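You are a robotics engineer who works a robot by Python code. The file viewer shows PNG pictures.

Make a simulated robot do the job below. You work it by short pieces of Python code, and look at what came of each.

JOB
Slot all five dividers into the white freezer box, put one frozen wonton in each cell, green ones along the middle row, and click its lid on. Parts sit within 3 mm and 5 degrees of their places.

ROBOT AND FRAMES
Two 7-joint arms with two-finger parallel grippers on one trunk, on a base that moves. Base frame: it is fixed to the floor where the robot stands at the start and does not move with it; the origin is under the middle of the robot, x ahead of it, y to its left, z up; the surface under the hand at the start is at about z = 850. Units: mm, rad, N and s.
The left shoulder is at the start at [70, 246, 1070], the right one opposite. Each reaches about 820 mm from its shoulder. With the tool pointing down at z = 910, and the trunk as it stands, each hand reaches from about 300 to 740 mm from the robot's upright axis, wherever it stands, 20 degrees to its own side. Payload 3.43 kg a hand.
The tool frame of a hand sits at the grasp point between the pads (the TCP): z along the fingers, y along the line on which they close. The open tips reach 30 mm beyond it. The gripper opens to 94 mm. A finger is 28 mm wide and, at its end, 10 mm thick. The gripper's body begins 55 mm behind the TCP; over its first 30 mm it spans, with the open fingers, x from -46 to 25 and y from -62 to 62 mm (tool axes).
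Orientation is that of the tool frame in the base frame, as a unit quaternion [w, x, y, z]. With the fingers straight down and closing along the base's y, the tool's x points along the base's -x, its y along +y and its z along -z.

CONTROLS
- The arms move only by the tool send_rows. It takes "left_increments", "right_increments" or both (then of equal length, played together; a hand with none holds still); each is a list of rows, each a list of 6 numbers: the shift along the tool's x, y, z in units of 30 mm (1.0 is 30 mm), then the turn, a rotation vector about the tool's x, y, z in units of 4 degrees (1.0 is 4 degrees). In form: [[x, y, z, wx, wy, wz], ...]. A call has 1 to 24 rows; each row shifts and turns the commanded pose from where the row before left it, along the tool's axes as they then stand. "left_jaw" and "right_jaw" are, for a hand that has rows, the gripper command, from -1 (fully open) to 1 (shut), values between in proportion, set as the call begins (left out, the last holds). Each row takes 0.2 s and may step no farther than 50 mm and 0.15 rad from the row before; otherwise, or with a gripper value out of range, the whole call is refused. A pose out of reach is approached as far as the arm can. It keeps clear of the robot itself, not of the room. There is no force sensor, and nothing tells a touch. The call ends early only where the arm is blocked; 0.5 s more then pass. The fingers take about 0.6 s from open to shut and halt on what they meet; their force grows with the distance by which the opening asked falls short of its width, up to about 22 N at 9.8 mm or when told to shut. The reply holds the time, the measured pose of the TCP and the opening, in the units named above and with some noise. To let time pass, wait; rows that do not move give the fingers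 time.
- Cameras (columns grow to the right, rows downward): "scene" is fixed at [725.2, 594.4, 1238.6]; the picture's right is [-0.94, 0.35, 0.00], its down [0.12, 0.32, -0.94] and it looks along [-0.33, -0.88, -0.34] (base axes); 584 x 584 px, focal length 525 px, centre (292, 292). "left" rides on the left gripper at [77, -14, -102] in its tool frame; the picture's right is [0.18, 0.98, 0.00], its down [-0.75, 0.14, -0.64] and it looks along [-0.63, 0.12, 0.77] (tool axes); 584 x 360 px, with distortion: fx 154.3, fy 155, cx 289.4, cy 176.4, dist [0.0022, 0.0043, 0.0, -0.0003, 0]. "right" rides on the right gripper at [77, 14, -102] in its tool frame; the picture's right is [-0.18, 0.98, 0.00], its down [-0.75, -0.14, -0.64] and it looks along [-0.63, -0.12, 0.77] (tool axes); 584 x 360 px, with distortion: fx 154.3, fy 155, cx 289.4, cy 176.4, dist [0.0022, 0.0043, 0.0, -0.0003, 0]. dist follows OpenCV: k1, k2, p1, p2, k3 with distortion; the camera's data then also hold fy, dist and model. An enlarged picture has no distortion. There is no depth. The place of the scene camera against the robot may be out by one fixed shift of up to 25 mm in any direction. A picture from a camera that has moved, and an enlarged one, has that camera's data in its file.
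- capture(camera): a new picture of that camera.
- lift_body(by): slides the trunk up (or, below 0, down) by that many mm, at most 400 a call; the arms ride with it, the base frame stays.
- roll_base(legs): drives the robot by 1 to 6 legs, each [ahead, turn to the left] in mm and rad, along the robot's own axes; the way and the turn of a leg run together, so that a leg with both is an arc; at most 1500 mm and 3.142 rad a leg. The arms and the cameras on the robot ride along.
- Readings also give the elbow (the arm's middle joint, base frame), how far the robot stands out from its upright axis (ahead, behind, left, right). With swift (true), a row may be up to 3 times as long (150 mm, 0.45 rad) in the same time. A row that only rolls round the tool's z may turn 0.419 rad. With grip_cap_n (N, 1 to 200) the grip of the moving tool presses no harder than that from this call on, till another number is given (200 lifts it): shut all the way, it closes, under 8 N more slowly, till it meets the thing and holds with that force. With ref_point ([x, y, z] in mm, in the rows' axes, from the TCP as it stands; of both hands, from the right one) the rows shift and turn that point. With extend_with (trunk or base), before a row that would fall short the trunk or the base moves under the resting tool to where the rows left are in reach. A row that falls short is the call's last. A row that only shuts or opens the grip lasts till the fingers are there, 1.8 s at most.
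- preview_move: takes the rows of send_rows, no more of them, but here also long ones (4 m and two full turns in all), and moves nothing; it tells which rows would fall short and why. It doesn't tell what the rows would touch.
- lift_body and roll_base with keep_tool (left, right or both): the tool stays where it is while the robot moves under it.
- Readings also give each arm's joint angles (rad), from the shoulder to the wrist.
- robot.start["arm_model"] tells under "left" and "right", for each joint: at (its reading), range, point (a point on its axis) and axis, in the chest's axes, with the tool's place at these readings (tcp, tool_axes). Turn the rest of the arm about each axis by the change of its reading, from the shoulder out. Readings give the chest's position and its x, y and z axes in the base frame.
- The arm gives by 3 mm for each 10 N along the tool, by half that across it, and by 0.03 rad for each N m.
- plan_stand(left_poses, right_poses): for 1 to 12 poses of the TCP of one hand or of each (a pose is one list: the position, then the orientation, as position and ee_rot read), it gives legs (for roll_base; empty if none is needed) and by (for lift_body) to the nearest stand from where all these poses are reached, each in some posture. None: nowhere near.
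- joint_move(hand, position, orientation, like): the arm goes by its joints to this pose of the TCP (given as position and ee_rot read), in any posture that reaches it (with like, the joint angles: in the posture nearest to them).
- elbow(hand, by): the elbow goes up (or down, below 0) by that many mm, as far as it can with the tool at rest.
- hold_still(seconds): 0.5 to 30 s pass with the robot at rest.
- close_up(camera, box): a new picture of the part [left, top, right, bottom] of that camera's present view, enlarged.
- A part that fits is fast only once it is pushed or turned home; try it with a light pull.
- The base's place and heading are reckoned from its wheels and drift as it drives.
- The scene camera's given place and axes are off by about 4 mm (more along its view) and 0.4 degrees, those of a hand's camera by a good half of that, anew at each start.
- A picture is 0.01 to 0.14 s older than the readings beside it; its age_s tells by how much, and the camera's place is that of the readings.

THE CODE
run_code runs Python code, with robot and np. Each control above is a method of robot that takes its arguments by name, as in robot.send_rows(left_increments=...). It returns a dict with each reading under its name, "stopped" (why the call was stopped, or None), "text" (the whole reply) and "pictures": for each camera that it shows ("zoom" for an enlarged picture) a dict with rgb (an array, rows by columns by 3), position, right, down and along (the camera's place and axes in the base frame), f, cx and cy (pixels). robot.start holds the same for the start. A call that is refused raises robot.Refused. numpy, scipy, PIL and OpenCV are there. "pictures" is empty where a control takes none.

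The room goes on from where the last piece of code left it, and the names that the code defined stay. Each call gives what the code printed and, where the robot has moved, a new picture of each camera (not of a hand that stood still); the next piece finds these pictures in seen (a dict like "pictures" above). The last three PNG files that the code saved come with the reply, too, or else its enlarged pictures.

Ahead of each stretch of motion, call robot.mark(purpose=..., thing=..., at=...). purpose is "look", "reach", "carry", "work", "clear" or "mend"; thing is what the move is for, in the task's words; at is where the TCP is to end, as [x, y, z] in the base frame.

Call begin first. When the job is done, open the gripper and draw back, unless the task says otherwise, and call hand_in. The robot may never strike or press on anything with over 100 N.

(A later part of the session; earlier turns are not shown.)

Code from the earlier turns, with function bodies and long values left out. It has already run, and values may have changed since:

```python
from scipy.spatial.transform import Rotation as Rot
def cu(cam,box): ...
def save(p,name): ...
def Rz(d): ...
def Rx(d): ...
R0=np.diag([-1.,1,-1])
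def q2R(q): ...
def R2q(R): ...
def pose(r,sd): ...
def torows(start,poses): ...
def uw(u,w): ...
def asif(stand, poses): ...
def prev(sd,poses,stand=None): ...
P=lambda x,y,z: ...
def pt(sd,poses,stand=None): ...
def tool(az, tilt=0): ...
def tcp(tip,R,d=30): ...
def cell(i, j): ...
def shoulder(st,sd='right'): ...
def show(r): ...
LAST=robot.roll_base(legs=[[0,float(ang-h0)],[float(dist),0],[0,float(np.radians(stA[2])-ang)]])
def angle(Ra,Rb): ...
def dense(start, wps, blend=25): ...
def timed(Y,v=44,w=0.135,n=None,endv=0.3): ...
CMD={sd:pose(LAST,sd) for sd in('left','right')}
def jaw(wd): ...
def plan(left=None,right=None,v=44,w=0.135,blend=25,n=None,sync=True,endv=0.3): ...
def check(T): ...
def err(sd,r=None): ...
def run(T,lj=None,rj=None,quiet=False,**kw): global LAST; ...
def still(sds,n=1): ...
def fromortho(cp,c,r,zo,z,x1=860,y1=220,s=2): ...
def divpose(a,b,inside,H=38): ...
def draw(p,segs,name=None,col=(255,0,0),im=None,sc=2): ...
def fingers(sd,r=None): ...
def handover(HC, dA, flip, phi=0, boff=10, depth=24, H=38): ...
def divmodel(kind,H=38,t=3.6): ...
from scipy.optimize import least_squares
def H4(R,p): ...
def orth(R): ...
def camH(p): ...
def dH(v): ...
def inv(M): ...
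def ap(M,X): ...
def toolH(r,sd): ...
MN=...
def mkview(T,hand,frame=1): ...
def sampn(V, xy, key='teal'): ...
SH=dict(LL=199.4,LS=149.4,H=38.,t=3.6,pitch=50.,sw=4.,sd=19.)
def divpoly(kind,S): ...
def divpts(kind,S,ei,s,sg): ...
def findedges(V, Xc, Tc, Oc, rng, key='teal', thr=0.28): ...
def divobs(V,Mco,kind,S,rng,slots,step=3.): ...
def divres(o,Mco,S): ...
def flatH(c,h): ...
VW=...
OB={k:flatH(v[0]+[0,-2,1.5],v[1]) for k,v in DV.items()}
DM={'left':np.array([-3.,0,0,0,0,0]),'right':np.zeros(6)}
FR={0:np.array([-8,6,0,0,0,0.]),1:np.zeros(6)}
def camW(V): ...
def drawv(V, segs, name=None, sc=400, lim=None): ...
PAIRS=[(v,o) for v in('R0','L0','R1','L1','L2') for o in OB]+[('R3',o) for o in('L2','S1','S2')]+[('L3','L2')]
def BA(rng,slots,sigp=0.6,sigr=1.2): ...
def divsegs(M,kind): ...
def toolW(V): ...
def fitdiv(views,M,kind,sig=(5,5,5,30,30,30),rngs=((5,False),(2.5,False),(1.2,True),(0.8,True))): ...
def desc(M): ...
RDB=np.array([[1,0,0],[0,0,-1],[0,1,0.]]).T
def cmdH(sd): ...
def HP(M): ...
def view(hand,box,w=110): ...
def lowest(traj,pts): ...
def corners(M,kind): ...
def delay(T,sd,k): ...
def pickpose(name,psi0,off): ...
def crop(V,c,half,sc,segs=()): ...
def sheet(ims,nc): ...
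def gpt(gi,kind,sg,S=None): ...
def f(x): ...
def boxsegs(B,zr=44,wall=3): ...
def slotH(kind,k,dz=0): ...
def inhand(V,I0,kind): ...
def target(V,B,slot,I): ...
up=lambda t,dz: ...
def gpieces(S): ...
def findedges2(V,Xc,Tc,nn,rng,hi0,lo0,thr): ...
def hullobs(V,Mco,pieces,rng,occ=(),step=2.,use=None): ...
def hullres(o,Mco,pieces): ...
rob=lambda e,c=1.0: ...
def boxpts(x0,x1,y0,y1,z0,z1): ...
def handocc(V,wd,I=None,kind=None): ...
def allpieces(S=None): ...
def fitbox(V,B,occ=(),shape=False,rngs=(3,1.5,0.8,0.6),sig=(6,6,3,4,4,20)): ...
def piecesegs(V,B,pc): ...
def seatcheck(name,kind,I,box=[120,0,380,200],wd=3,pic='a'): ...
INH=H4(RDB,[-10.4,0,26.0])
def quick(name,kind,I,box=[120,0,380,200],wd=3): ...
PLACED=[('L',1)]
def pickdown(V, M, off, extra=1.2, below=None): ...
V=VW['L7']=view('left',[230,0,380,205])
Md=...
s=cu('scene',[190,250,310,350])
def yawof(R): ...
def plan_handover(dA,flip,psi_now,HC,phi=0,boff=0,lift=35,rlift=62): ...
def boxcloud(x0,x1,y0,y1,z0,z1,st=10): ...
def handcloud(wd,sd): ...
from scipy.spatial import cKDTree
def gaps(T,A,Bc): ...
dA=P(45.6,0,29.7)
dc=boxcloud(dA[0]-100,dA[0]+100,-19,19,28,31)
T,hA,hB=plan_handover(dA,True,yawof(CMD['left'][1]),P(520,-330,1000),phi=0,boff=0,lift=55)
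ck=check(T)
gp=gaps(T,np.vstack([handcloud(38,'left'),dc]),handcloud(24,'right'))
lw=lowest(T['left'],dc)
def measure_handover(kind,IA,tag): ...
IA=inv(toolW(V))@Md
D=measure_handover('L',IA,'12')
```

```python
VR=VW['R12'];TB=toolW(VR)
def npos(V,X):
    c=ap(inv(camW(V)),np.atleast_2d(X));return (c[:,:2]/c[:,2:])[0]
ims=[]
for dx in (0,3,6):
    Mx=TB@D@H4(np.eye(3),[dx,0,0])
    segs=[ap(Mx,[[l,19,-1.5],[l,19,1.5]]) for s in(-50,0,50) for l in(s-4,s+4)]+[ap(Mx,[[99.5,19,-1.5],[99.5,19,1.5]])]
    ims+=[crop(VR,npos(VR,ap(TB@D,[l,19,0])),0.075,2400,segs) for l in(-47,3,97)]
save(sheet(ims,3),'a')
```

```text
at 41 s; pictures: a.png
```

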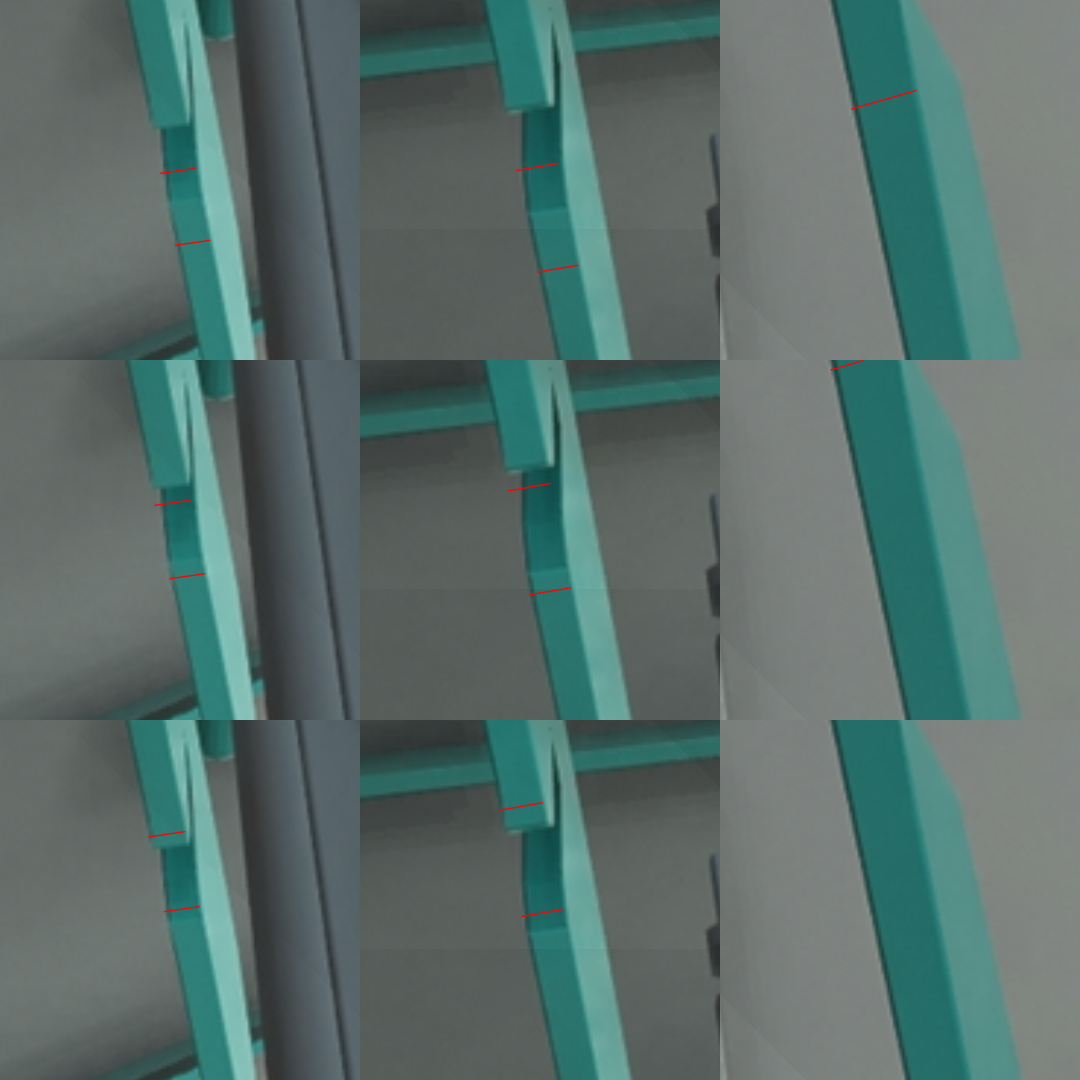

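```python
man=[]
for l0_,col,pts_ in((3,1,((4,528,109),(-4,549,208))),(-47,0,((-46,174,127),(-54,185,200)))):
    c0=npos(VR,ap(TB@D,[l0_,19,0]))
    for l,u,v in pts_: man.append(('R12','h12',np.array([l,19,0.]),c0-0.075+np.array([u-360*col,v])/2400))
SH['t']=2.9
O2={k:OB[k].copy() for k in OB}
O2['h3']=toolW(VW['R3'])@H4(RDB,[-8.9,4.6,70.6]);O2['h3']=fitdiv([VW['L3'],VW['R3']],O2['h3'],'L')
O2['h4']=fitdiv([VW['L4'],VW['R4']],toolW(VW['R4'])@INH,'L');O2['h12']=TB@D
O2['h7']=toolW(VW['L7'])@IA
O2['box']=H4(Rz(-13.25),[438.3,-966,857.2])
PLACED_S=PLACED;PLACED=[];PC0=allpieces();PLACED=PLACED_S
# correspondences, found once with a per-view local fit
OBS=[]
def localdiv(v,M,kind,sig=(4,4,3,10,10,10),rngs=((3,False),(1.5,False),(1.0,True),(0.7,True))):
    import io,contextlib
    with contextlib.redirect_stdout(io.StringIO()): M2=fitdiv([VW[v]],M,kind,sig=sig,rngs=rngs)
    return divobs(VW[v],inv(camW(VW[v]))@M2,kind,SH,0.6,True,3.)
for v,o in PAIRS+[('L5','L2')]:
    ob=divobs(VW[v],inv(camW(VW[v]))@O2[o],o[0],dict(SH,t=1.42),0.8,True) if v!='L5' else localdiv(v,O2[o],'L')
    if len(ob['s'])>8: OBS.append((v,o,'flat',ob))
for v,o in(('L3','h3'),('R3','h3'),('L4','h4'),('R4','h4'),('L12','h12'),('L7','h7')):
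    OBS.append((v,o,'div',localdiv(v,O2[o],'L',sig=(1,1,1,3,3,3),rngs=((1.5,False),(1.0,True),(0.7,True)))))
OBS.append(('R12','h12','div',divobs(VR,inv(camW(VR))@TB@D@H4(np.eye(3),[4.7,0,0]),'L',SH,0.8,False,3.)))
PLACED=[]
for v in('R5','R6','B1'):
    Vv=VW[v];oc=handocc(Vv,3,INH,'L') if v!='B1' else [ap(O2['box'],boxpts(-78,78,100,103,-3,43)),ap(O2['box'],boxpts(-78,-75,-103,103,-3,43))]
    Bv=fitbox(Vv,O2['box'],oc,rngs=(6,4,2,1,0.8) if v=='B1' else (3,1.5,0.8))
    OBS.append((v,'box','hull',hullobs(Vv,inv(camW(Vv))@Bv,PC0,0.7,[ap(inv(Bv),q) for q in oc])))
    if v=='B1': drawv(Vv,piecesegs(Vv,Bv,PC0),'a',800)
PLACED=PLACED_S
def BA2():
    ok=list(O2);vk=sorted(set(o[0] for o in OBS));O0=dict(O2)
    x0=np.r_[DM['left'],DM['right'],FR[0][[0,1,5]],np.zeros(6*len(ok)),np.concatenate([VW[v]['e'] for v in vk])]
    def setx(x):
        DM['left']=x[:6];DM['right']=x[6:12];FR[0]=np.array([x[12],x[13],0,0,0,x[14]]);i=15
        for k in ok: O2[k]=O0[k]@dH(x[i:i+6]);i+=6
        for v in vk: VW[v]['e']=x[i:i+6];i+=6
    SF=dict(SH,t=1.42)
    def f(x):
        setx(x);Ci={v:inv(camW(VW[v])) for v in vk};r=[]
        for v,o,k,ob in OBS:
            e=hullres(ob,Ci[v]@O2[o],PC0) if k=='hull' else divres(ob,Ci[v]@O2[o],SF if k=='flat' else SH)
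            r.append(rob(e,0.7)*(1 if k!='div' else 0.5))
        for v,o,X,m in man:
            c=ap(Ci[v]@O2[o],X);r.append((c[:2]/c[2]-m)*800/0.7)
        r+=[DM[h]/[2.5,2.5,2.5,4,4,4] for h in DM]+[VW[v]['e']/([0.7]*3+[1.5]*3) for v in vk]
        zs=np.array([O2[k][2,3] for k in('L2','S2','S3')]);r.append((zs-zs.mean())/0.05);r.append([(O2['L1'][2,3]-O2['S1'][2,3])/0.2])
        for k in('L1','L2','S1','S2','S3','box'): r.append(O2[k][:2,2]/(0.0003 if k!='S1' else 0.005))
        for v,o in(('L3','h3'),('L7','h7'),('L12','h12')): r.append([(inv(toolW(VW[v]))@O2[o])[1,3]/0.4])
        Dq=inv(toolW(VW['R4']))@O2['h4'];r.append([Dq[1,3]/0.15,Dq[1,0]/0.002,Dq[1,1]/0.004])
        return np.concatenate(r)
    sol=least_squares(f,x0,max_nfev=25);setx(sol.x)
    cov=np.linalg.pinv(sol.jac.T@sol.jac);print('sd',np.sqrt(np.diag(cov))[:12].round(2))
    for v in vk: print(v,VW[v]['e'].round(2))
BA2()
print({k:v.round(2) for k,v in DM.items()})
for h in DM: print(h,(MN[h]@dH(DM[h]))[:3,3].round(2))
for k in O2: print(k,O2[k][:3,3].round(1))
for v,o in(('L3','h3'),('R4','h4'),('L7','h7'),('L12','h12'),('R12','h12')): print(v,desc(inv(toolW(VW[v]))@O2[o]))
```

```text
fit [(134, np.float64(0.2)), (168, np.float64(0.18))]
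fit [(141, np.float64(0.58)), (85, np.float64(0.34))]
box fit 195 0.22 shift [ 0.56  0.14 -0.42  0.59 -1.73 -0.77]
box fit 210 0.25 shift [-0.49 -0.37  0.43  2.81  0.44 -0.26]
box fit 143 0.41 shift [-2.25 -2.91 -1.04 -0.78 -1.98  0.98]
sd [0.25 0.47 0.47 0.94 1.16 1.15 0.22 0.47 0.49 0.82 0.91 1.  ]
B1 [ 0.14  0.56 -0.01 -0.11 -0.21  0.08]
L0 [-0.18  0.53 -0.11  0.32  1.32  0.76]
L1 [ 0.75 -0.65  0.02  1.07 -0.19 -0.19]
L12 [-0.21  0.41  0.06 -0.04 -0.32  0.23]
L2 [-0.84 -0.45 -0.07 -0.79  0.04 -1.89]
L3 [-0.42 -0.46  0.5   0.23 -0.79  0.49]
L4 [-0.01  0.32 -0.09 -0.27 -0.04 -0.03]
L5 [-0.91  0.21 -0.51 -0.44 -1.04 -0.11]
L7 [ 0.  0.  0. -0. -0.  0.]
R0 [ 0.04  0.16 -0.78  0.08  1.01  0.53]
R1 [ 0.89 -0.21  0.06  0.76 -0.38  0.18]
R12 [-0.14  0.41  0.16 -0.06 -0.31  0.08]
R3 [-0.12 -0.73  0.45  0.44 -0.73  0.06]
R4 [-0.3  -0.08 -0.11  0.06 -0.26  0.1 ]
R5 [-0.5   0.56  0.12 -0.5  -0.3  -1.3 ]
R6 [ 0.11 -0.62  0.3  -1.14  0.76  0.3 ]
{'left': array([-1.86,  2.  ,  0.04, -0.85, -0.65, -1.77]), 'right': array([ 0.65,  0.71,  2.67, -2.98, -2.46,  1.9 ])}
left [  75.13  -15.54 -103.26]
right [  74.66   14.23 -100.41]
L1 [ 420.6 -216.2  869.6]
L2 [ 560.8 -336.   861.5]
S1 [498.2 -39.7 869.7]
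S2 [519.3  55.8 861.5]
S3 [735.4  48.1 861.5]
h3 [ 481.9 -315.8  983.9]
h4 [ 482.4 -315.8  983.8]
h12 [ 519.3 -328.1 1000.5]
h7 [ 472.9 -330.1  883.3]
box [ 437.8 -968.   857.7]
L3 ([38.2, 0.2, 21.4], [[1.0, 0.002, 0.004], [0.002, -1.0, 0.006], [0.004, -0.006, -1.0]])
R4 ([-12.0, 0.0, 26.7], [[1.0, -0.0, 0.0], [0.0, 0.002, -1.0], [0.0, 1.0, 0.002]])
L7 ([44.4, -0.4, 28.9], [[-1.0, 0.015, 0.002], [0.015, 1.0, 0.002], [-0.002, 0.002, -1.0]])
L12 ([44.3, -0.3, 29.3], [[-1.0, 0.014, 0.001], [0.014, 1.0, 0.006], [-0.001, 0.006, -1.0]])
R12 ([1.7, 1.6, 75.2], [[1.0, -0.002, -0.01], [-0.01, -0.003, -1.0], [0.002, 1.0, -0.003]])
at 41 s; pictures: a.png
```

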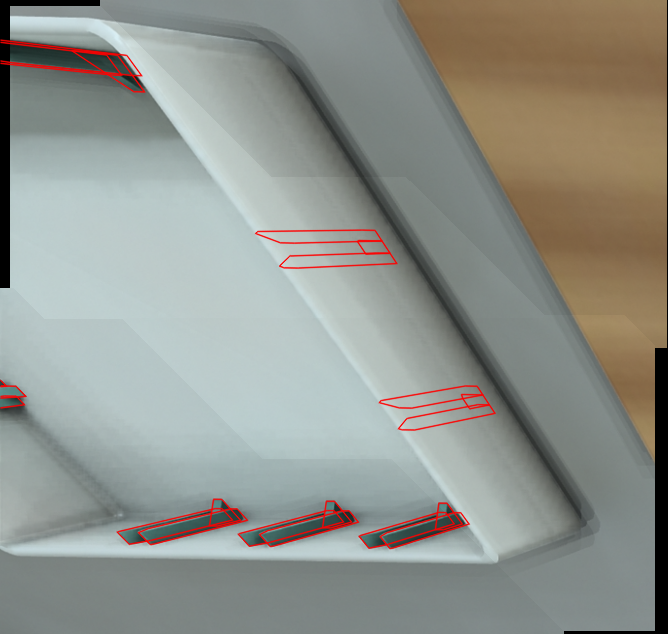

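```python
for k in OB: OB[k]=O2[k]
BOX=H4(Rz(-13.2),[437.8,-967.3,857.7])
def take(D,want,lw=54):
    rel=D@inv(want);tg=HP(cmdH('right')@rel)
    robot.mark(purpose='reach',thing=NAME,at=[float(v) for v in tg[0]])
    p0,Rr=CMD['right']
    run(plan(right=[(p0+Rr@[rel[0,3],rel[1,3],15],tg[1]),tg],v=22,blend=8),quiet=True)
    run(still(['right']),rj=0)
    assert 1<LAST['right_gripper_width']<4.5
    robot.mark(purpose='clear',thing=NAME,at=[float(v) for v in CMD['left'][0]])
    run(still(['left']),lj=lw)
def measure_inhand(kind,want,tag):
    VR=VW['R'+tag]=view('right',[215,0,330,170]);VL=VW['L'+tag]=view('left',[245,0,360,200])
    TB=toolW(VR)
    Md=fitdiv([VL,VR],TB@want,kind,sig=(3,3,3,15,15,15),rngs=((2.5,False),(1.5,False),(1.0,True),(0.8,True)))
    I=inv(TB)@Md;print('both',desc(I))
    ML=fitdiv([VL],Md,kind,sig=(3,3,1,5,5,15),rngs=((1.5,False),(1.0,True),(0.8,True)));IL=inv(TB)@ML;print('left',desc(IL))
    pitch=-IL[2,0]
    I=H4(Rot.from_rotvec([0,pitch,0]).as_matrix()@RDB,[I[0,3],0,I[2,3]])
    hl=99.5 if kind=='L' else 74.5
    save(sheet([crop(VR,npos(VR,ap(TB@I,[l,19,0])),0.12,1800,divsegs(TB@I,kind)) for l in(hl-3,50)],2),'a');drawv(VL,divsegs(TB@I,kind),'b',600)
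    print('use',desc(I));return I
NAME='long divider'
want=H4(RDB,[-6,0,27])
take(inv(toolW(VR))@O2['h12'],want)
INH=measure_inhand('L',want,'13')
```

```text
t 42.5 right [515.4, -347.0, 1021.7] err [2.9 0.9 1.6] [0.21 0.27 0.12] w 2.6 q [2.143, 0.848, 1.115, 1.813, -0.271, -1.115, 0.894] elb [273.4, -712.5, 1174.4] chest 1071.3
t 43.1 left [474.5, -308.1, 1021.4] err [0.1 0.9 0.4] [-0.18 -0.36  0.03] w 54.1 q [1.684, 0.672, 1.691, 1.915, -0.874, -1.129, -1.613] elb [351.5, 134.8, 1103.2] chest 1071.3
fit [(129, np.float64(0.34)), (51, np.float64(1.86))]
both ([-4.9, -1.3, 29.1], [[1.0, 0.013, -0.001], [-0.001, -0.004, -1.0], [-0.013, 1.0, -0.004]])
fit [(134, np.float64(0.21))]
left ([-4.1, -2.0, 29.0], [[1.0, 0.002, -0.001], [-0.001, -0.002, -1.0], [-0.002, 1.0, -0.002]])
use ([-4.9, 0.0, 29.1], [[1.0, 0.0, -0.001], [-0.001, 0.0, -1.0], [0.0, 1.0, 0.0]])
at 43 s; pictures: scene, right, left, a.png, b.png
```

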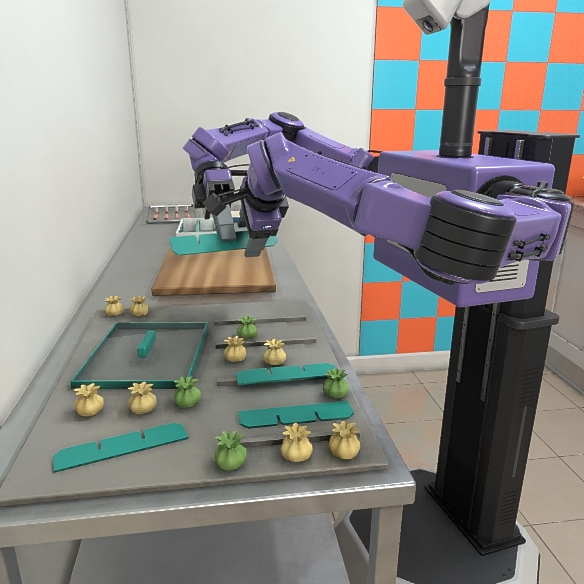

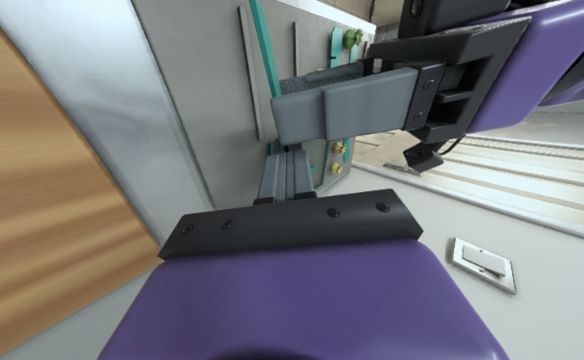

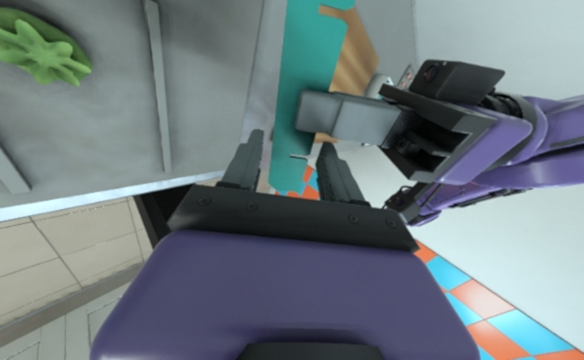

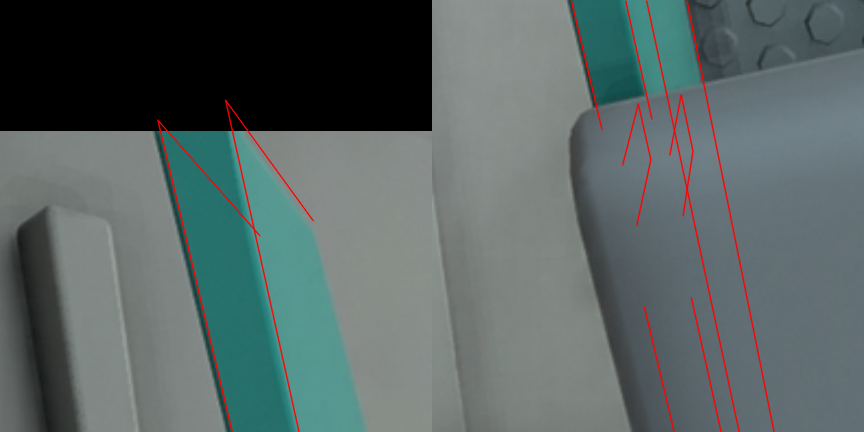

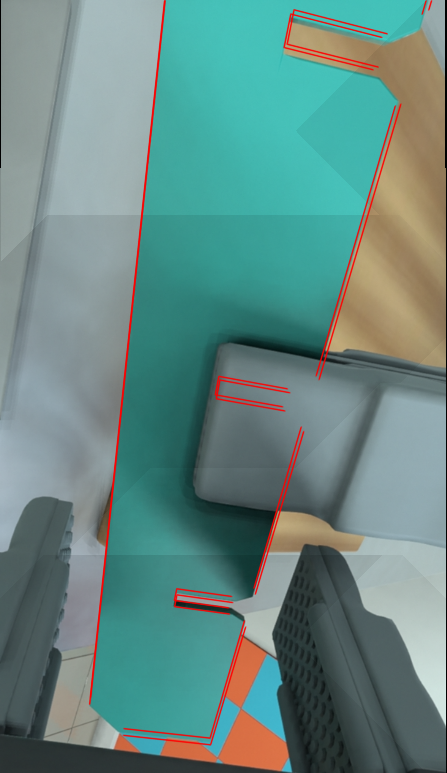

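```python
INH=H4(RDB,[-5.0,0,28.2])
CE={'right':P(1.3,0.5,0.8),'left':P(0.6,0.9,1.0)}   # measured minus commanded
def plan_out(kind,k,I,nxt=None,psi0=0,off=0,phi=0,park=None):
    hov=HP(BOX@slotH(kind,k,50)@inv(I));hov=(hov[0]-CE['right'],hov[1])
    pl,Rl=CMD['left'];pr,Rr=CMD['right'];ye=yawof(hov[1])
    wr=[(pr+[0,-150,15],Rz(phi+(ye-phi)*0.15)@Rx(20)@R0),(hov[0]+[0,30,28],hov[1]),hov]
    if nxt:
        g,RA,psi=pickpose(nxt,psi0,off);g=g-CE['left']
        mid=(pl+g)/2;wl=[(pl-45*Rl[:,2],Rl),(P(g[0],g[1]-30,985),Rx(-5)@RA),(P(g[0],g[1],g[2]+72),RA)]
    else: wl=[(pl-45*Rl[:,2],Rl)]+park
    TRs=plan(right=wr,v=47,w=0.14)['right'];TLs=plan(left=wl,v=32,w=0.11,blend=20)['left']
    return delay({'left':TLs,'right':TRs},'right',3),hov
T,hov=plan_out('L',-1,INH,'S2',-190,-47)
ck=check(T);print(ck,lowest(T['right'],corners(INH,'L')),[int(t[0][1]) for t in T['right']])
dcB=ap(INH,boxcloud(-100,100,-19,19,-1.5,1.5))
print(gaps(T,handcloud(54,'left'),np.vstack([handcloud(3,'right'),dcB])))
assert ck[1]=='every row is in reach'
robot.mark(purpose='carry',thing=NAME,at=[float(v) for v in hov[0]])
run(T)
V,B=quick('R14','L',INH,[140,0,370,200])
drawv(V,piecesegs(V,B,allpieces())+divsegs(toolW(V)@INH,'L'),'a',800)
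```

```text
(20, 'every row is in reach') [986, 986, 986, 985, 985, 986, 989, 984, 977, 970, 964, 959, 953, 949, 945, 941, 938, 935, 921, 906] [-347, -347, -347, -368, -406, -446, -487, -528, -566, -605, -643, -681, -719, -758, -796, -834, -873, -911, -941, -957]
[10, 26, 41, 74, 136, 206, 275, 338, 397, 456, 517, 575, 620, 660, 698, 733, 771, 811, 840, 855]
t 47.7 left [565.5, 46.6, 932.7] err [ 0.5 -0.4  0.2] [-0.23  0.02 -0.03] w 54.1 q [1.749, 1.059, 1.491, 1.655, -0.812, -2.007, -2.025] elb [277.7, 217.6, 1097.1] chest 1070.2
t 47.7 right [414.6, -957.7, 954.0] err [ 1.3 -0.5 -0.1] [ 0.09  0.07 -0.04] w 2.6 q [2.609, 1.501, 0.679, 1.14, -0.831, -2.149, 2.129] elb [126.6, -796.0, 1092.3] chest 1070.2
box fit 234 0.27 shift [-0.18  0.75 -1.    4.47 -4.96  1.44]
box ([437.8, -966.5, 856.7], [[0.974, -0.227, 0.005], [0.227, 0.974, 0.004], [-0.006, -0.003, 1.0]])
in box ([-24.3, -1.6, 68.1], [[0.003, 1.0, -0.003], [0.008, 0.003, 1.0], [1.0, -0.003, -0.008]])
at 48 s; pictures: scene, right, left, a.png
```

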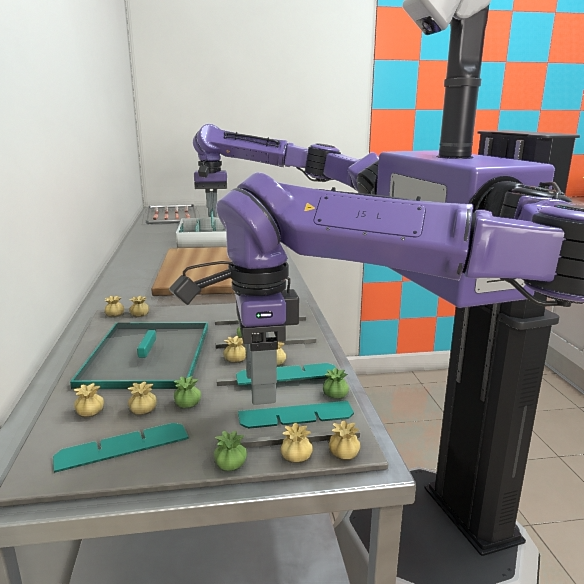

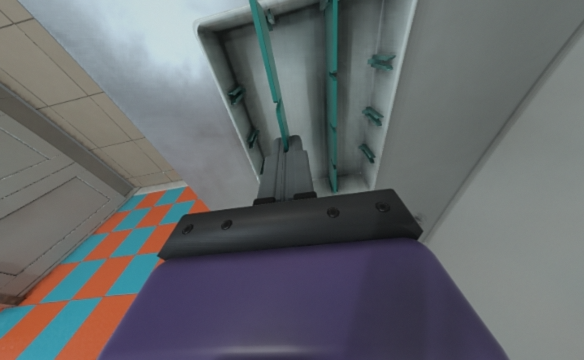

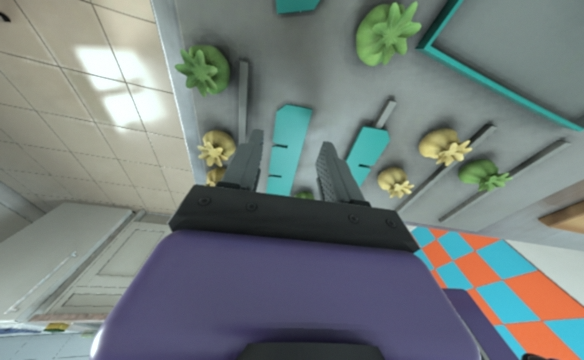

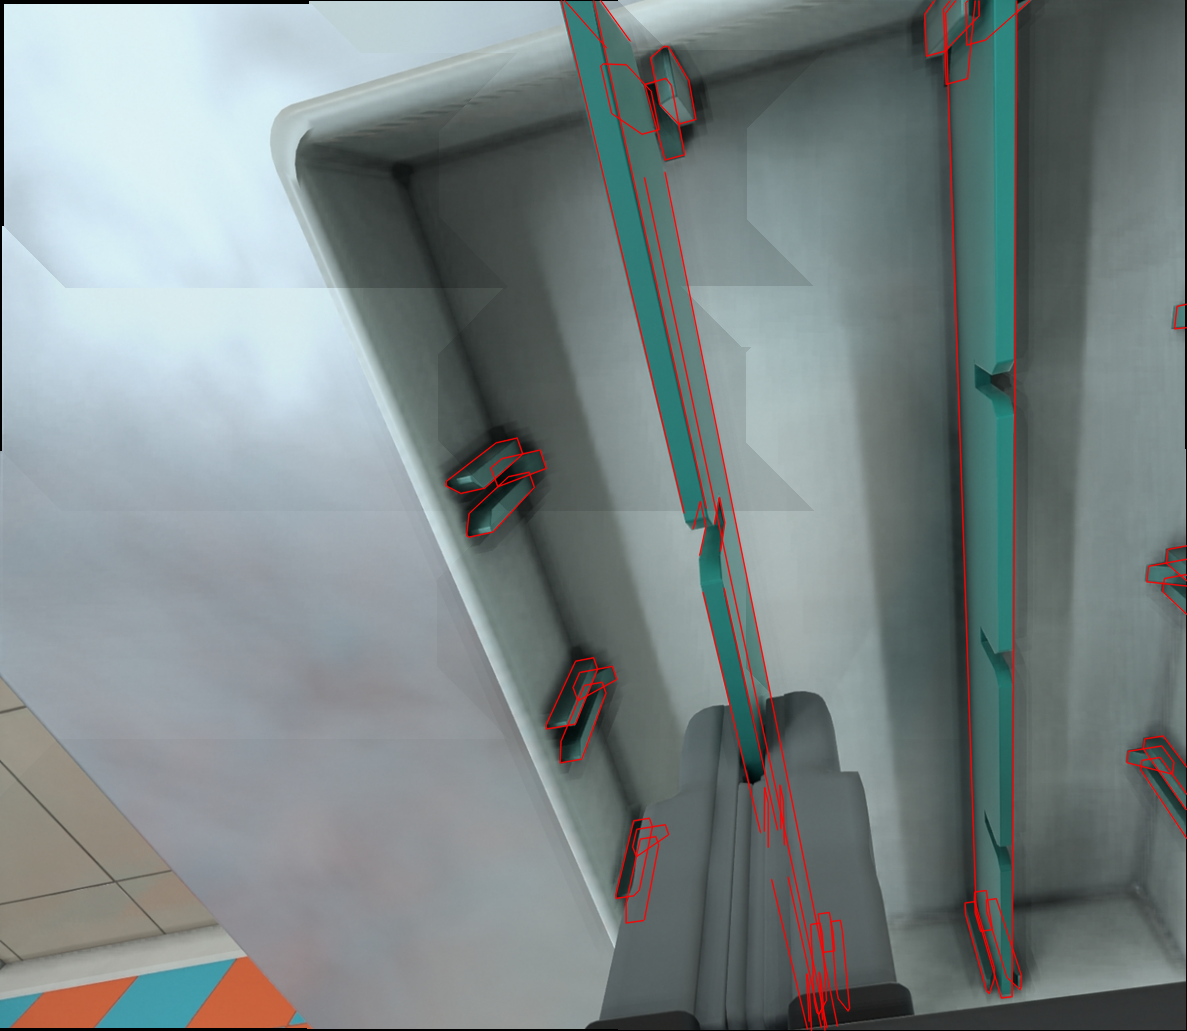

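```python
def level(B,pivot):
    c=ap(B,pivot);yw=np.degrees(np.arctan2(B[1,0]-B[0,1],B[0,0]+B[1,1]));R=Rz(yw);return H4(R,c-R@np.array(pivot,float))
def insert(V,B,kind,k,I,press=3.5,stop=None):
    sl=slotH(kind,k);Bl=level(B,sl[:3,3]+[0,0,10])
    tg=target(V,Bl,sl,I)
    # keep only half of the tilt correction: the camera pose is noisy
    rv=Rot.from_matrix(tg[1]@CMD['right'][1].T).as_rotvec();print('corr',(tg[0]-CMD['right'][0]).round(1),np.degrees(rv).round(2))
    robot.mark(purpose='work',thing=NAME,at=[float(v) for v in tg[0]])
    z0=CMD['right'][0][2]-tg[0][2]
    run(plan(right=[up(tg,z0-5),up(tg,-press if stop is None else stop)],v=8,blend=2))
    return tg
tg=insert(V,B,'L',-1,INH)
V,B=quick('R15','L',INH,[140,0,400,200])
drawv(V,piecesegs(V,B,allpieces())+divsegs(toolW(V)@INH,'L'),'a',800)
s=cu('scene',[165,190,235,260]);save(s,'b')
```

```text
corr [ -0.1   1.8 -49.1] [-0.1  -0.13  0.17]
t 49.7 right [414.8, -955.3, 903.6] err [1.6 0.1 2.1] [ 0.01  0.06 -0.21] w 2.6 q [2.553, 1.545, 0.632, 1.182, -0.918, -1.979, 2.053] elb [120.7, -795.4, 1077.3] chest 1071.1
box fit 274 0.15 shift [-0.69  0.35  0.02  2.79 -4.85  2.43]
box ([437.2, -966.8, 857.7], [[0.974, -0.226, 0.005], [0.226, 0.974, 0.003], [-0.005, -0.002, 1.0]])
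in box ([-24.7, 0.5, 18.3], [[0.001, 1.0, -0.003], [0.005, 0.003, 1.0], [1.0, -0.001, -0.005]])
at 50 s; pictures: scene, right, a.png, b.png
```

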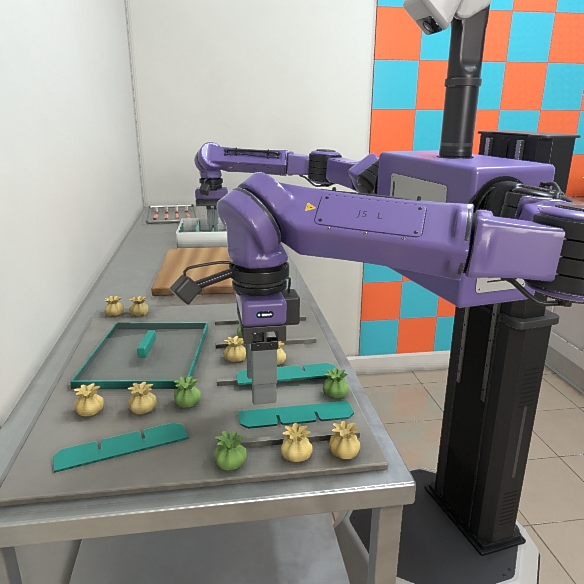

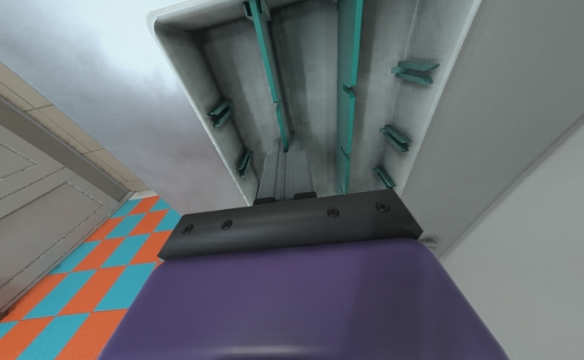

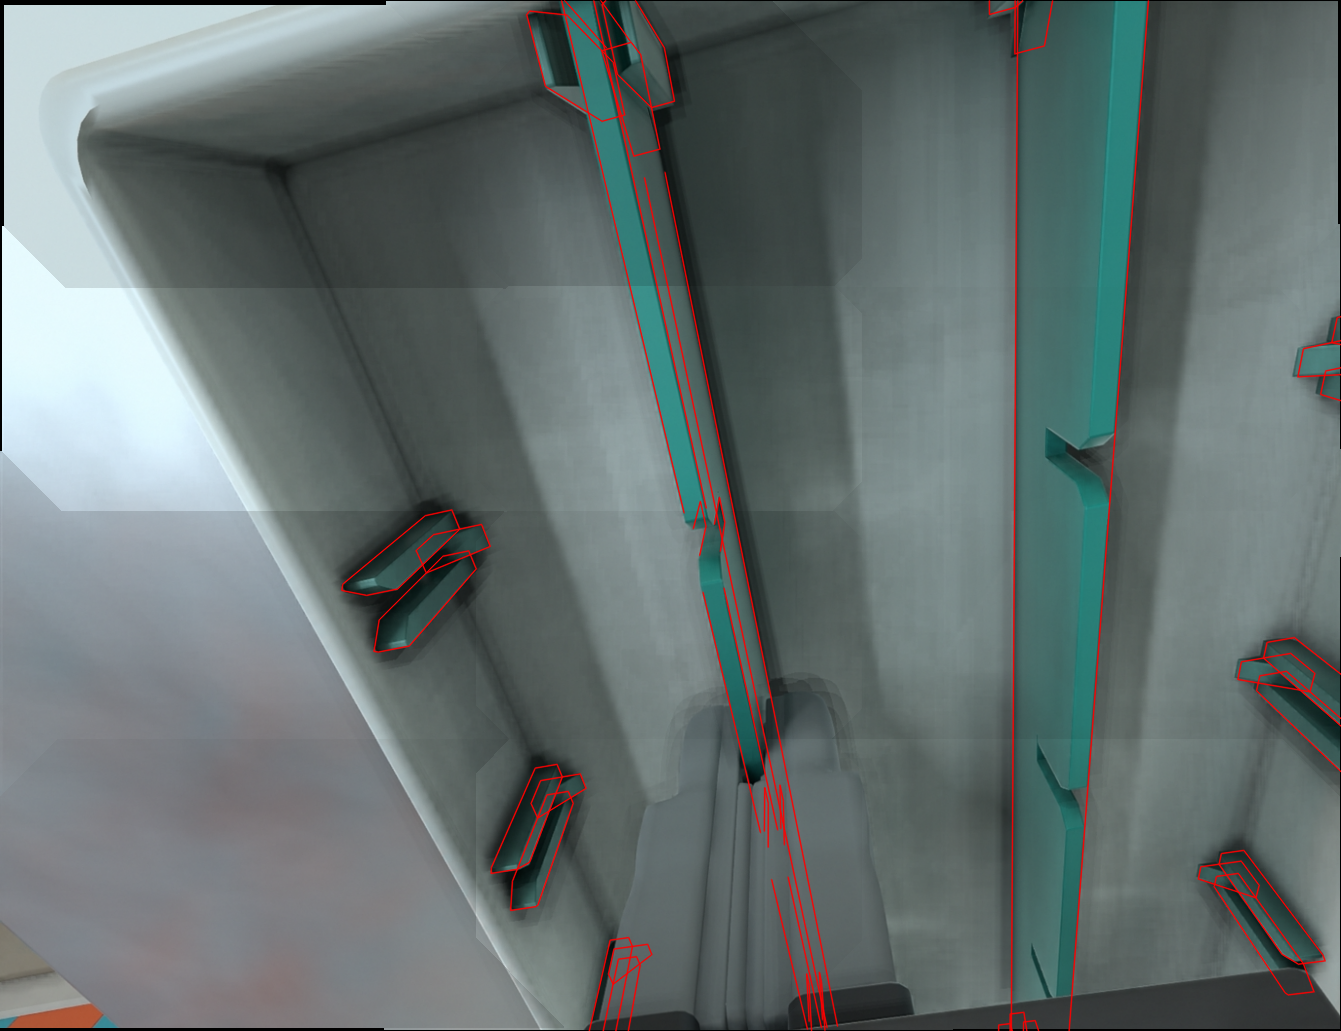

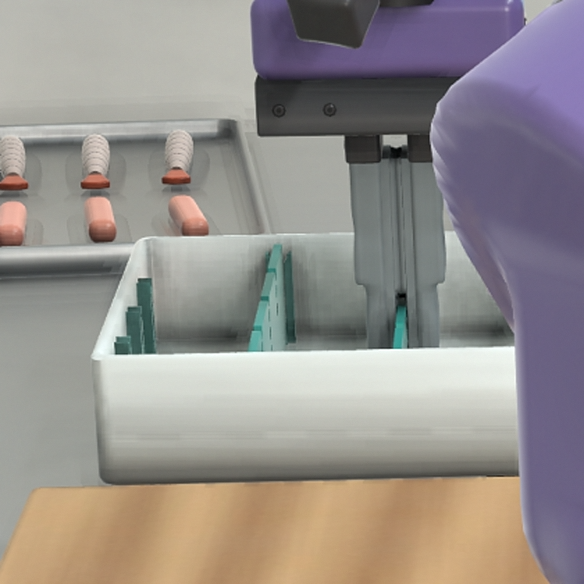

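```python
run(plan(right=[up(tg,-6.5)],v=4))
robot.mark(purpose='clear',thing=NAME,at=[float(v) for v in tg[0]])
run({'right':[up(tg,-2),up(tg,0)]},rj=24)
PLACED=[('L',1),('L',-1)]
NAME='short divider'
def lookpick(name,tag):
    V=VW['L'+tag]=view('left',[230,30,380,205])
    M=fitdiv([V],OB[name],name[0],sig=(3,3,1.0,2,2,15),rngs=((3,False),(1.5,False),(1.0,True),(0.8,True)))
    print(desc(M),'in A',desc(inv(toolW(V))@M));return V,M
V,M=lookpick('S2','16')
def pick(V,M,off,tag,extra=1.6,below=None):
    tgL,flip=pickdown(V,M,off,extra,below);print(tgL[0],flip)
    robot.mark(purpose='reach',thing=NAME,at=[float(v) for v in tgL[0]])
    run(plan(left=[up(tgL,20),tgL],v=18,blend=5,endv=0.15))
    run(still(['left']),lj=0,grip_cap_n=7)
    w1=LAST['left_gripper_width']
    V=VW['L'+tag]=view('left',[240,0,370,205])
    I0=H4(np.diag([-1.,1,-1]) if flip else np.diag([1.,-1,-1]),[off,0,29 if below is None else 30-below])
    Md=fitdiv([V],toolW(V)@I0,'S',sig=(4,1,2,20,20,20),rngs=((3,False),(2.5,True),(1.2,True),(0.8,True)));IA=inv(toolW(V))@Md;print(desc(IA))
    drawv(V,divsegs(Md,'S'),'a',600)
    return IA,flip
IA,flip=pick(V,M,-47,'17')
```

```text
t 50.3 right [414.7, -955.3, 903.6] err [1.5 0.1 5.1] [ 0.01  0.06 -0.21] w 2.6 q [2.552, 1.545, 0.63, 1.18, -0.918, -1.976, 2.049] elb [120.7, -795.4, 1077.3] chest 1071.1
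t 51.2 right [414.3, -954.4, 906.6] err [1.1 1.  1.6] [ 0.17  0.05 -0.21] w 23.5 q [2.564, 1.553, 0.639, 1.189, -0.922, -1.995, 2.061] elb [116.7, -801.0, 1077.4] chest 1070.5
fit [(162, np.float64(0.08))]
([519.7, 56.9, 861.0], [[-0.986, 0.169, -0.0], [-0.169, -0.986, 0.0], [-0.0, 0.0, 1.0]]) in A ([-46.3, -1.1, 71.3], [[-1.0, -0.0, -0.0], [-0.0, 1.0, 0.002], [0.0, 0.002, -1.0]])
[565.93252547  47.94390901 888.12944265] True
t 52.6 left [566.2, 48.9, 889.2] err [0.3 1.  1.1] [-0.11  0.01 -0.03] w 54.6 q [1.667, 1.065, 1.485, 1.662, -0.911, -1.902, -2.079] elb [278.7, 217.2, 1082.1] chest 1066.4
t 54.1 left [566.2, 48.5, 889.2] err [0.3 0.6 1.1] [-0.11  0.01 -0.03] w 37.8 q [1.667, 1.065, 1.485, 1.662, -0.913, -1.902, -2.079] elb [278.7, 217.2, 1082.1] chest 1066.4
fit [(76, np.float64(0.19))]
([-49.6, 2.1, 36.2], [[-0.999, 0.007, 0.033], [0.006, 1.0, -0.02], [-0.033, -0.02, -0.999]])
at 54 s; pictures: scene, right, left, a.png
```

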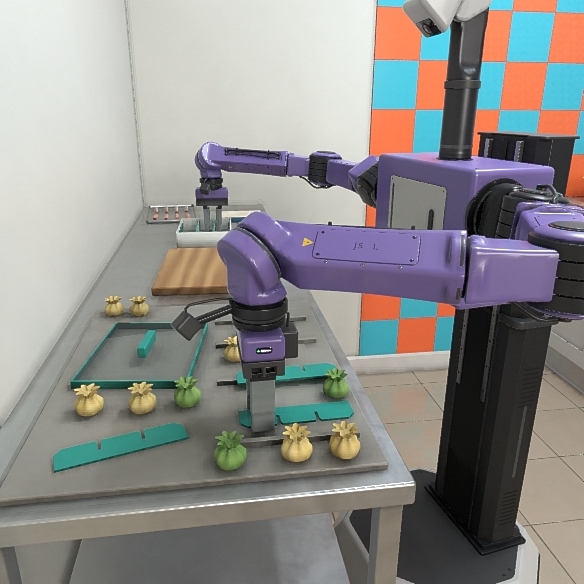

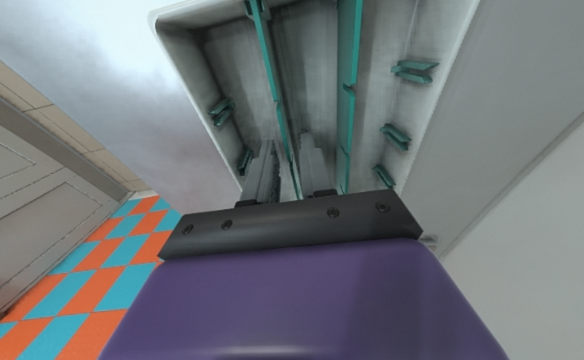

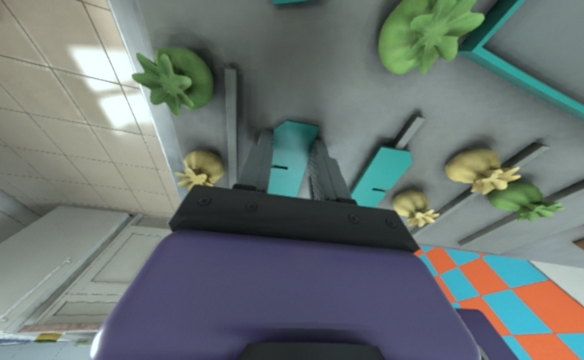

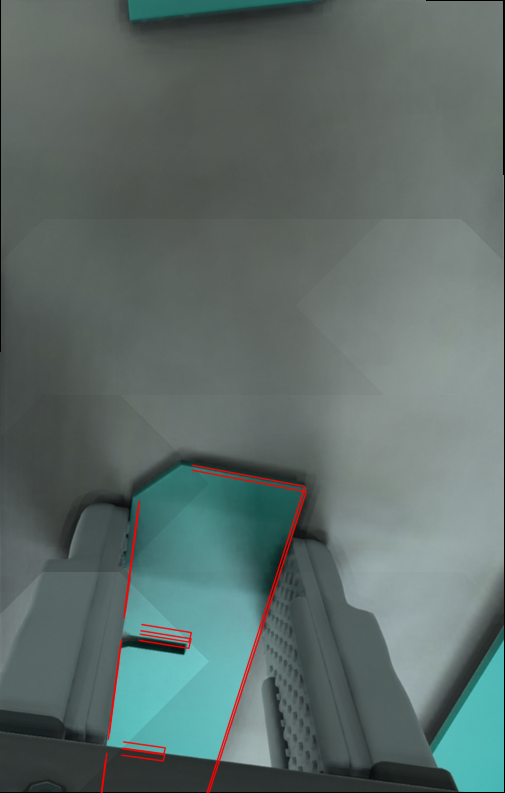

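```python
def fitA(V,I0,kind='S',pic='a'):
    Md=fitdiv([V],toolW(V)@I0,kind,sig=(3,0.4,0.15,1,2,8),rngs=((3,False),(2,True),(1.0,True),(0.7,True)));IA=inv(toolW(V))@Md;print(desc(IA))
    drawv(V,divsegs(Md,kind),pic,600);return IA
IA=fitA(VW['L17'],H4(np.diag([-1.,1,-1]),[-47,0,29]))
dA=IA[:3,3]*[1,0,1]
T,hA,hB=plan_handover(dA,True,yawof(CMD['left'][1])-360*(yawof(CMD['left'][1])>90),P(480,-330,985),phi=0,boff=0,lift=60)
dc=boxcloud(dA[0]-75,dA[0]+75,-19,19,28,31)
ck=check(T);gp=gaps(T,np.vstack([handcloud(38,'left'),dc]),handcloud(24,'right'));lw=lowest(T['left'],dc);print(ck,min(gp),lw,[int(t[0][1]) for t in T['left']])
```

```text
fit [(54, np.float64(0.12))]
([-47.9, 0.3, 29.0], [[-1.0, -0.001, 0.0], [-0.001, 1.0, -0.0], [-0.0, -0.0, -1.0]])
(17, 'every row is in reach') 23 [871, 895, 919, 923, 928, 933, 937, 940, 944, 947, 950, 955, 959, 963, 966, 968, 970] [47, 47, 35, 5, -24, -54, -85, -115, -145, -175, -206, -236, -263, -285, -297, -304, -309]
at 54 s; pictures: scene, a.png
```

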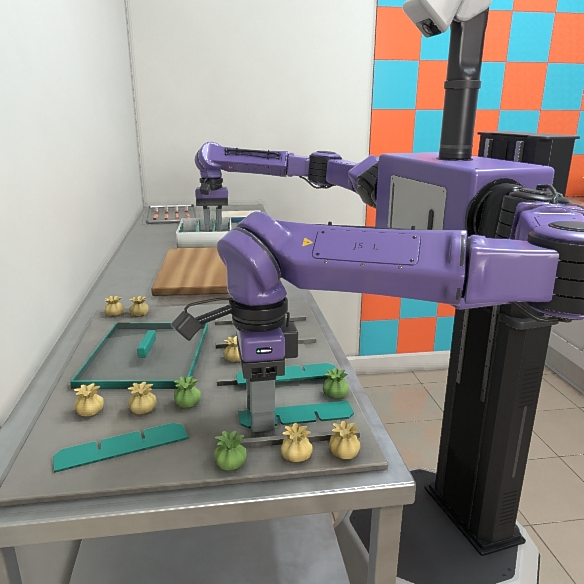

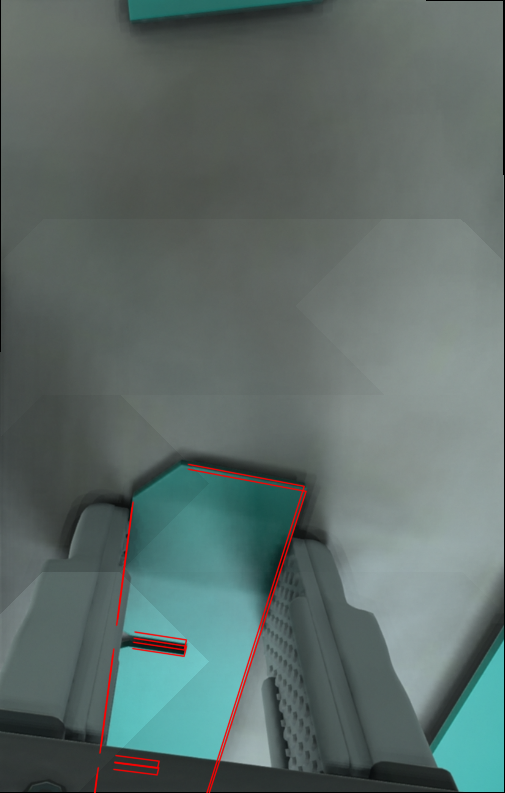

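```python
robot.mark(purpose='carry',thing=NAME,at=[float(v) for v in hA[0]])
run(still(['left']),lj=0,grip_cap_n=200)
run(T,rj=26)
def measure_handover(kind,IA,tag):
    VR=VW['R'+tag]=view('right',[215,0,345,195]);VL=VW['L'+tag]=view('left',[245,0,360,200])
    MA=fitdiv([VL],toolW(VL)@IA,kind,sig=(2,0.5,0.3,3,5,8),rngs=((2,False),(1.2,True),(0.8,True)));print('in A',desc(inv(toolW(VL))@MA))
    Md=fitdiv([VR],MA,kind,sig=(2,0.3,2,3,5,2),rngs=((3,False),(1.5,False),(1.0,False),(0.8,False)))
    TB=toolW(VR);out=[]
    for Mx in(MA,Md):
        D=inv(TB)@Mx
        if D[0,0]<0: D=D@H4(np.diag([-1.,1,-1]),[0,0,0])
        print('in B',desc(D))
    drawv(VR,divsegs(Md,kind),'a',700);drawv(VL,divsegs(MA,kind),'b',500)
    return D
D=measure_handover('S',IA,'18')
```

```text
t 54.6 left [565.9, 47.2, 889.6] err [-0.  -0.7  1.5] [-0.11  0.01 -0.03] w 37.0 q [1.667, 1.065, 1.485, 1.662, -0.913, -1.902, -2.079] elb [278.7, 217.2, 1082.1] chest 1066.4
t 58.6 left [528.9, -307.7, 1008.4] err [1.  1.8 2.9] [-0.03 -0.   -0.  ] w 37.0 q [1.567, 0.581, 1.772, 1.7, -0.862, -1.243, -1.71] elb [368.0, 112.7, 1077.0] chest 1069.8
t 58.6 right [480.8, -382.6, 1039.3] err [0.8 0.4 1.3] [0.18 0.32 0.13] w 25.9 q [2.274, 1.0, 1.059, 1.944, -0.262, -1.176, 0.942] elb [234.3, -742.2, 1177.5] chest 1069.8
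fit [(46, np.float64(0.12))]
in A ([-47.3, 0.3, 29.3], [[-1.0, -0.0, -0.002], [-0.0, 1.0, -0.0], [0.002, -0.0, -1.0]])
fit [(110, np.float64(0.06))]
in B ([1.3, -0.0, 75.9], [[1.0, 0.0, 0.006], [0.006, 0.003, -1.0], [-0.0, 1.0, 0.003]])
in B ([-1.1, 0.6, 75.9], [[1.0, -0.002, 0.006], [0.006, -0.0, -1.0], [0.002, 1.0, -0.0]])
at 59 s; pictures: scene, right, left, a.png, b.png
```

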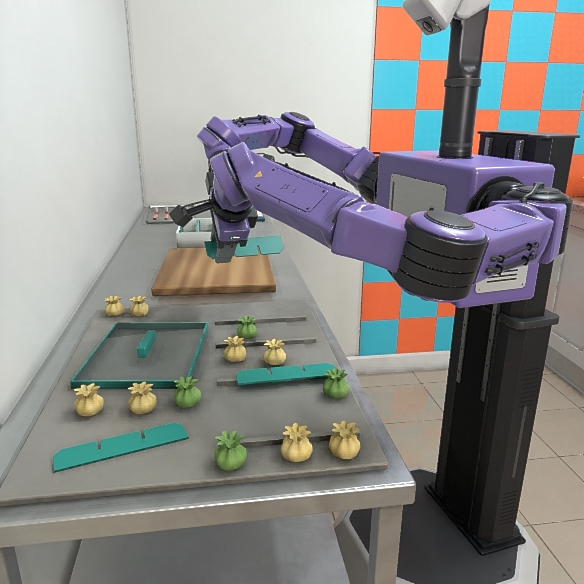

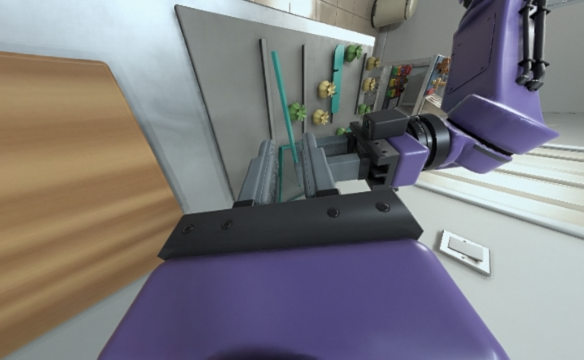

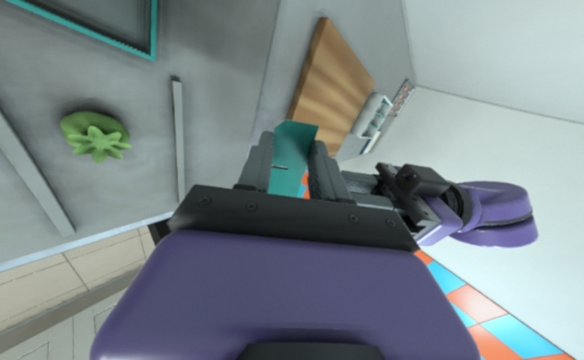

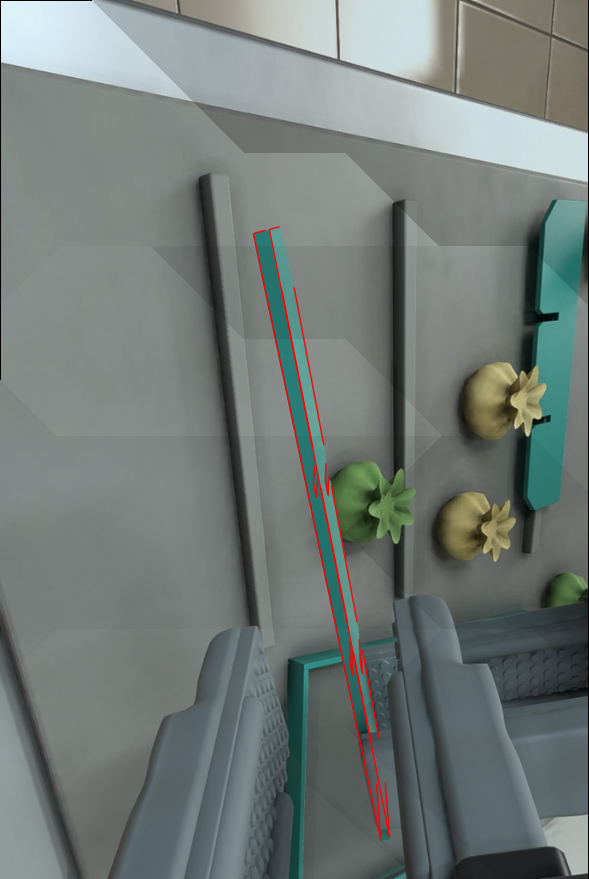

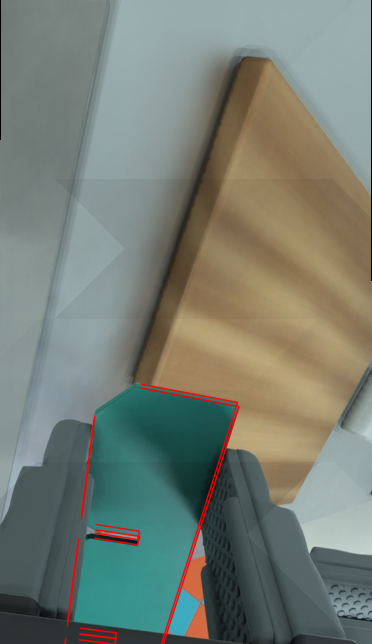

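```python
def measure_inhand(kind,want,tag):
    VR=VW['R'+tag]=view('right',[225,0,335,170]);VL=VW['L'+tag]=view('left',[245,0,360,200])
    TB=toolW(VR)
    ML=fitdiv([VL],TB@want,kind,sig=(3,3,1.0,2,3,10),rngs=((3,False),(1.5,False),(1.0,True),(0.8,True)));IL=inv(TB)@ML;print('left',desc(IL))
    z=(IL[2,3]+want[2,3])/2;pitch=-IL[2,0]*0.7
    I=H4(Rot.from_rotvec([0,pitch,0]).as_matrix()@RDB,[want[0,3],0,z])
    MR=fitdiv([VR],TB@I,kind,sig=(3,0.05,0.2,0.3,1,0.3),rngs=((3,False),(1.5,False),(0.8,False)));IR=inv(TB)@MR;print('right',desc(IR))
    I[0,3]=IR[0,3]
    hl=99.5 if kind=='L' else 74.5
    save(sheet([crop(VR,npos(VR,ap(TB@I,[l,19,0])),0.12,1800,divsegs(TB@I,kind)) for l in(hl-3,25)],2),'a');drawv(VL,divsegs(ML,kind),'b',500)
    print('use',desc(I));return I
want=H4(RDB,[0,0,27])
take(D,want)
INH=measure_inhand('S',want,'19')
T,hov=plan_out('S',-1,INH,'S1',-190,-47)
ck=check(T);print(ck,lowest(T['right'],corners(INH,'S')),[int(t[0][1]) for t in T['right']])
dcB=ap(INH,boxcloud(-75,75,-19,19,-1.5,1.5))
print(gaps(T,handcloud(54,'left'),np.vstack([handcloud(3,'right'),dcB])))
```

```text
t 60.6 right [481.4, -347.9, 1005.9] err [0.5 0.1 2. ] [0.02 0.04 0.29] w 1.9 q [2.197, 0.922, 1.061, 1.972, -0.356, -1.016, 0.916] elb [253.0, -728.6, 1170.8] chest 1068.9
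t 61.2 left [529.2, -308.0, 1008.0] err [1.3 1.5 2.5] [0.08 0.04 0.11] w 53.9 q [1.571, 0.579, 1.772, 1.698, -0.86, -1.244, -1.709] elb [368.9, 110.3, 1074.1] chest 1068.9
fit [(85, np.float64(0.12))]
left ([2.0, 0.5, 25.6], [[1.0, 0.001, 0.0], [0.0, 0.0, -1.0], [-0.001, 1.0, 0.0]])
fit [(66, np.float64(0.15))]
right ([0.1, -0.0, 26.3], [[1.0, -0.001, 0.0], [0.0, -0.0, -1.0], [0.001, 1.0, -0.0]])
use ([0.1, 0.0, 26.3], [[1.0, 0.0, 0.0], [0.0, 0.0, -1.0], [0.0, 1.0, 0.0]])
(19, 'every row is in reach') [971, 971, 971, 971, 972, 974, 974, 970, 966, 962, 958, 954, 950, 946, 943, 939, 935, 921, 906] [-348, -348, -348, -372, -415, -461, -508, -554, -600, -647, -693, -739, -785, -832, -878, -924, -969, -1001, -1016]
[14, 32, 45, 83, 156, 236, 313, 381, 447, 502, 552, 597, 642, 686, 730, 774, 818, 848, 863]
at 61 s; pictures: scene, right, left, a.png, b.png
```

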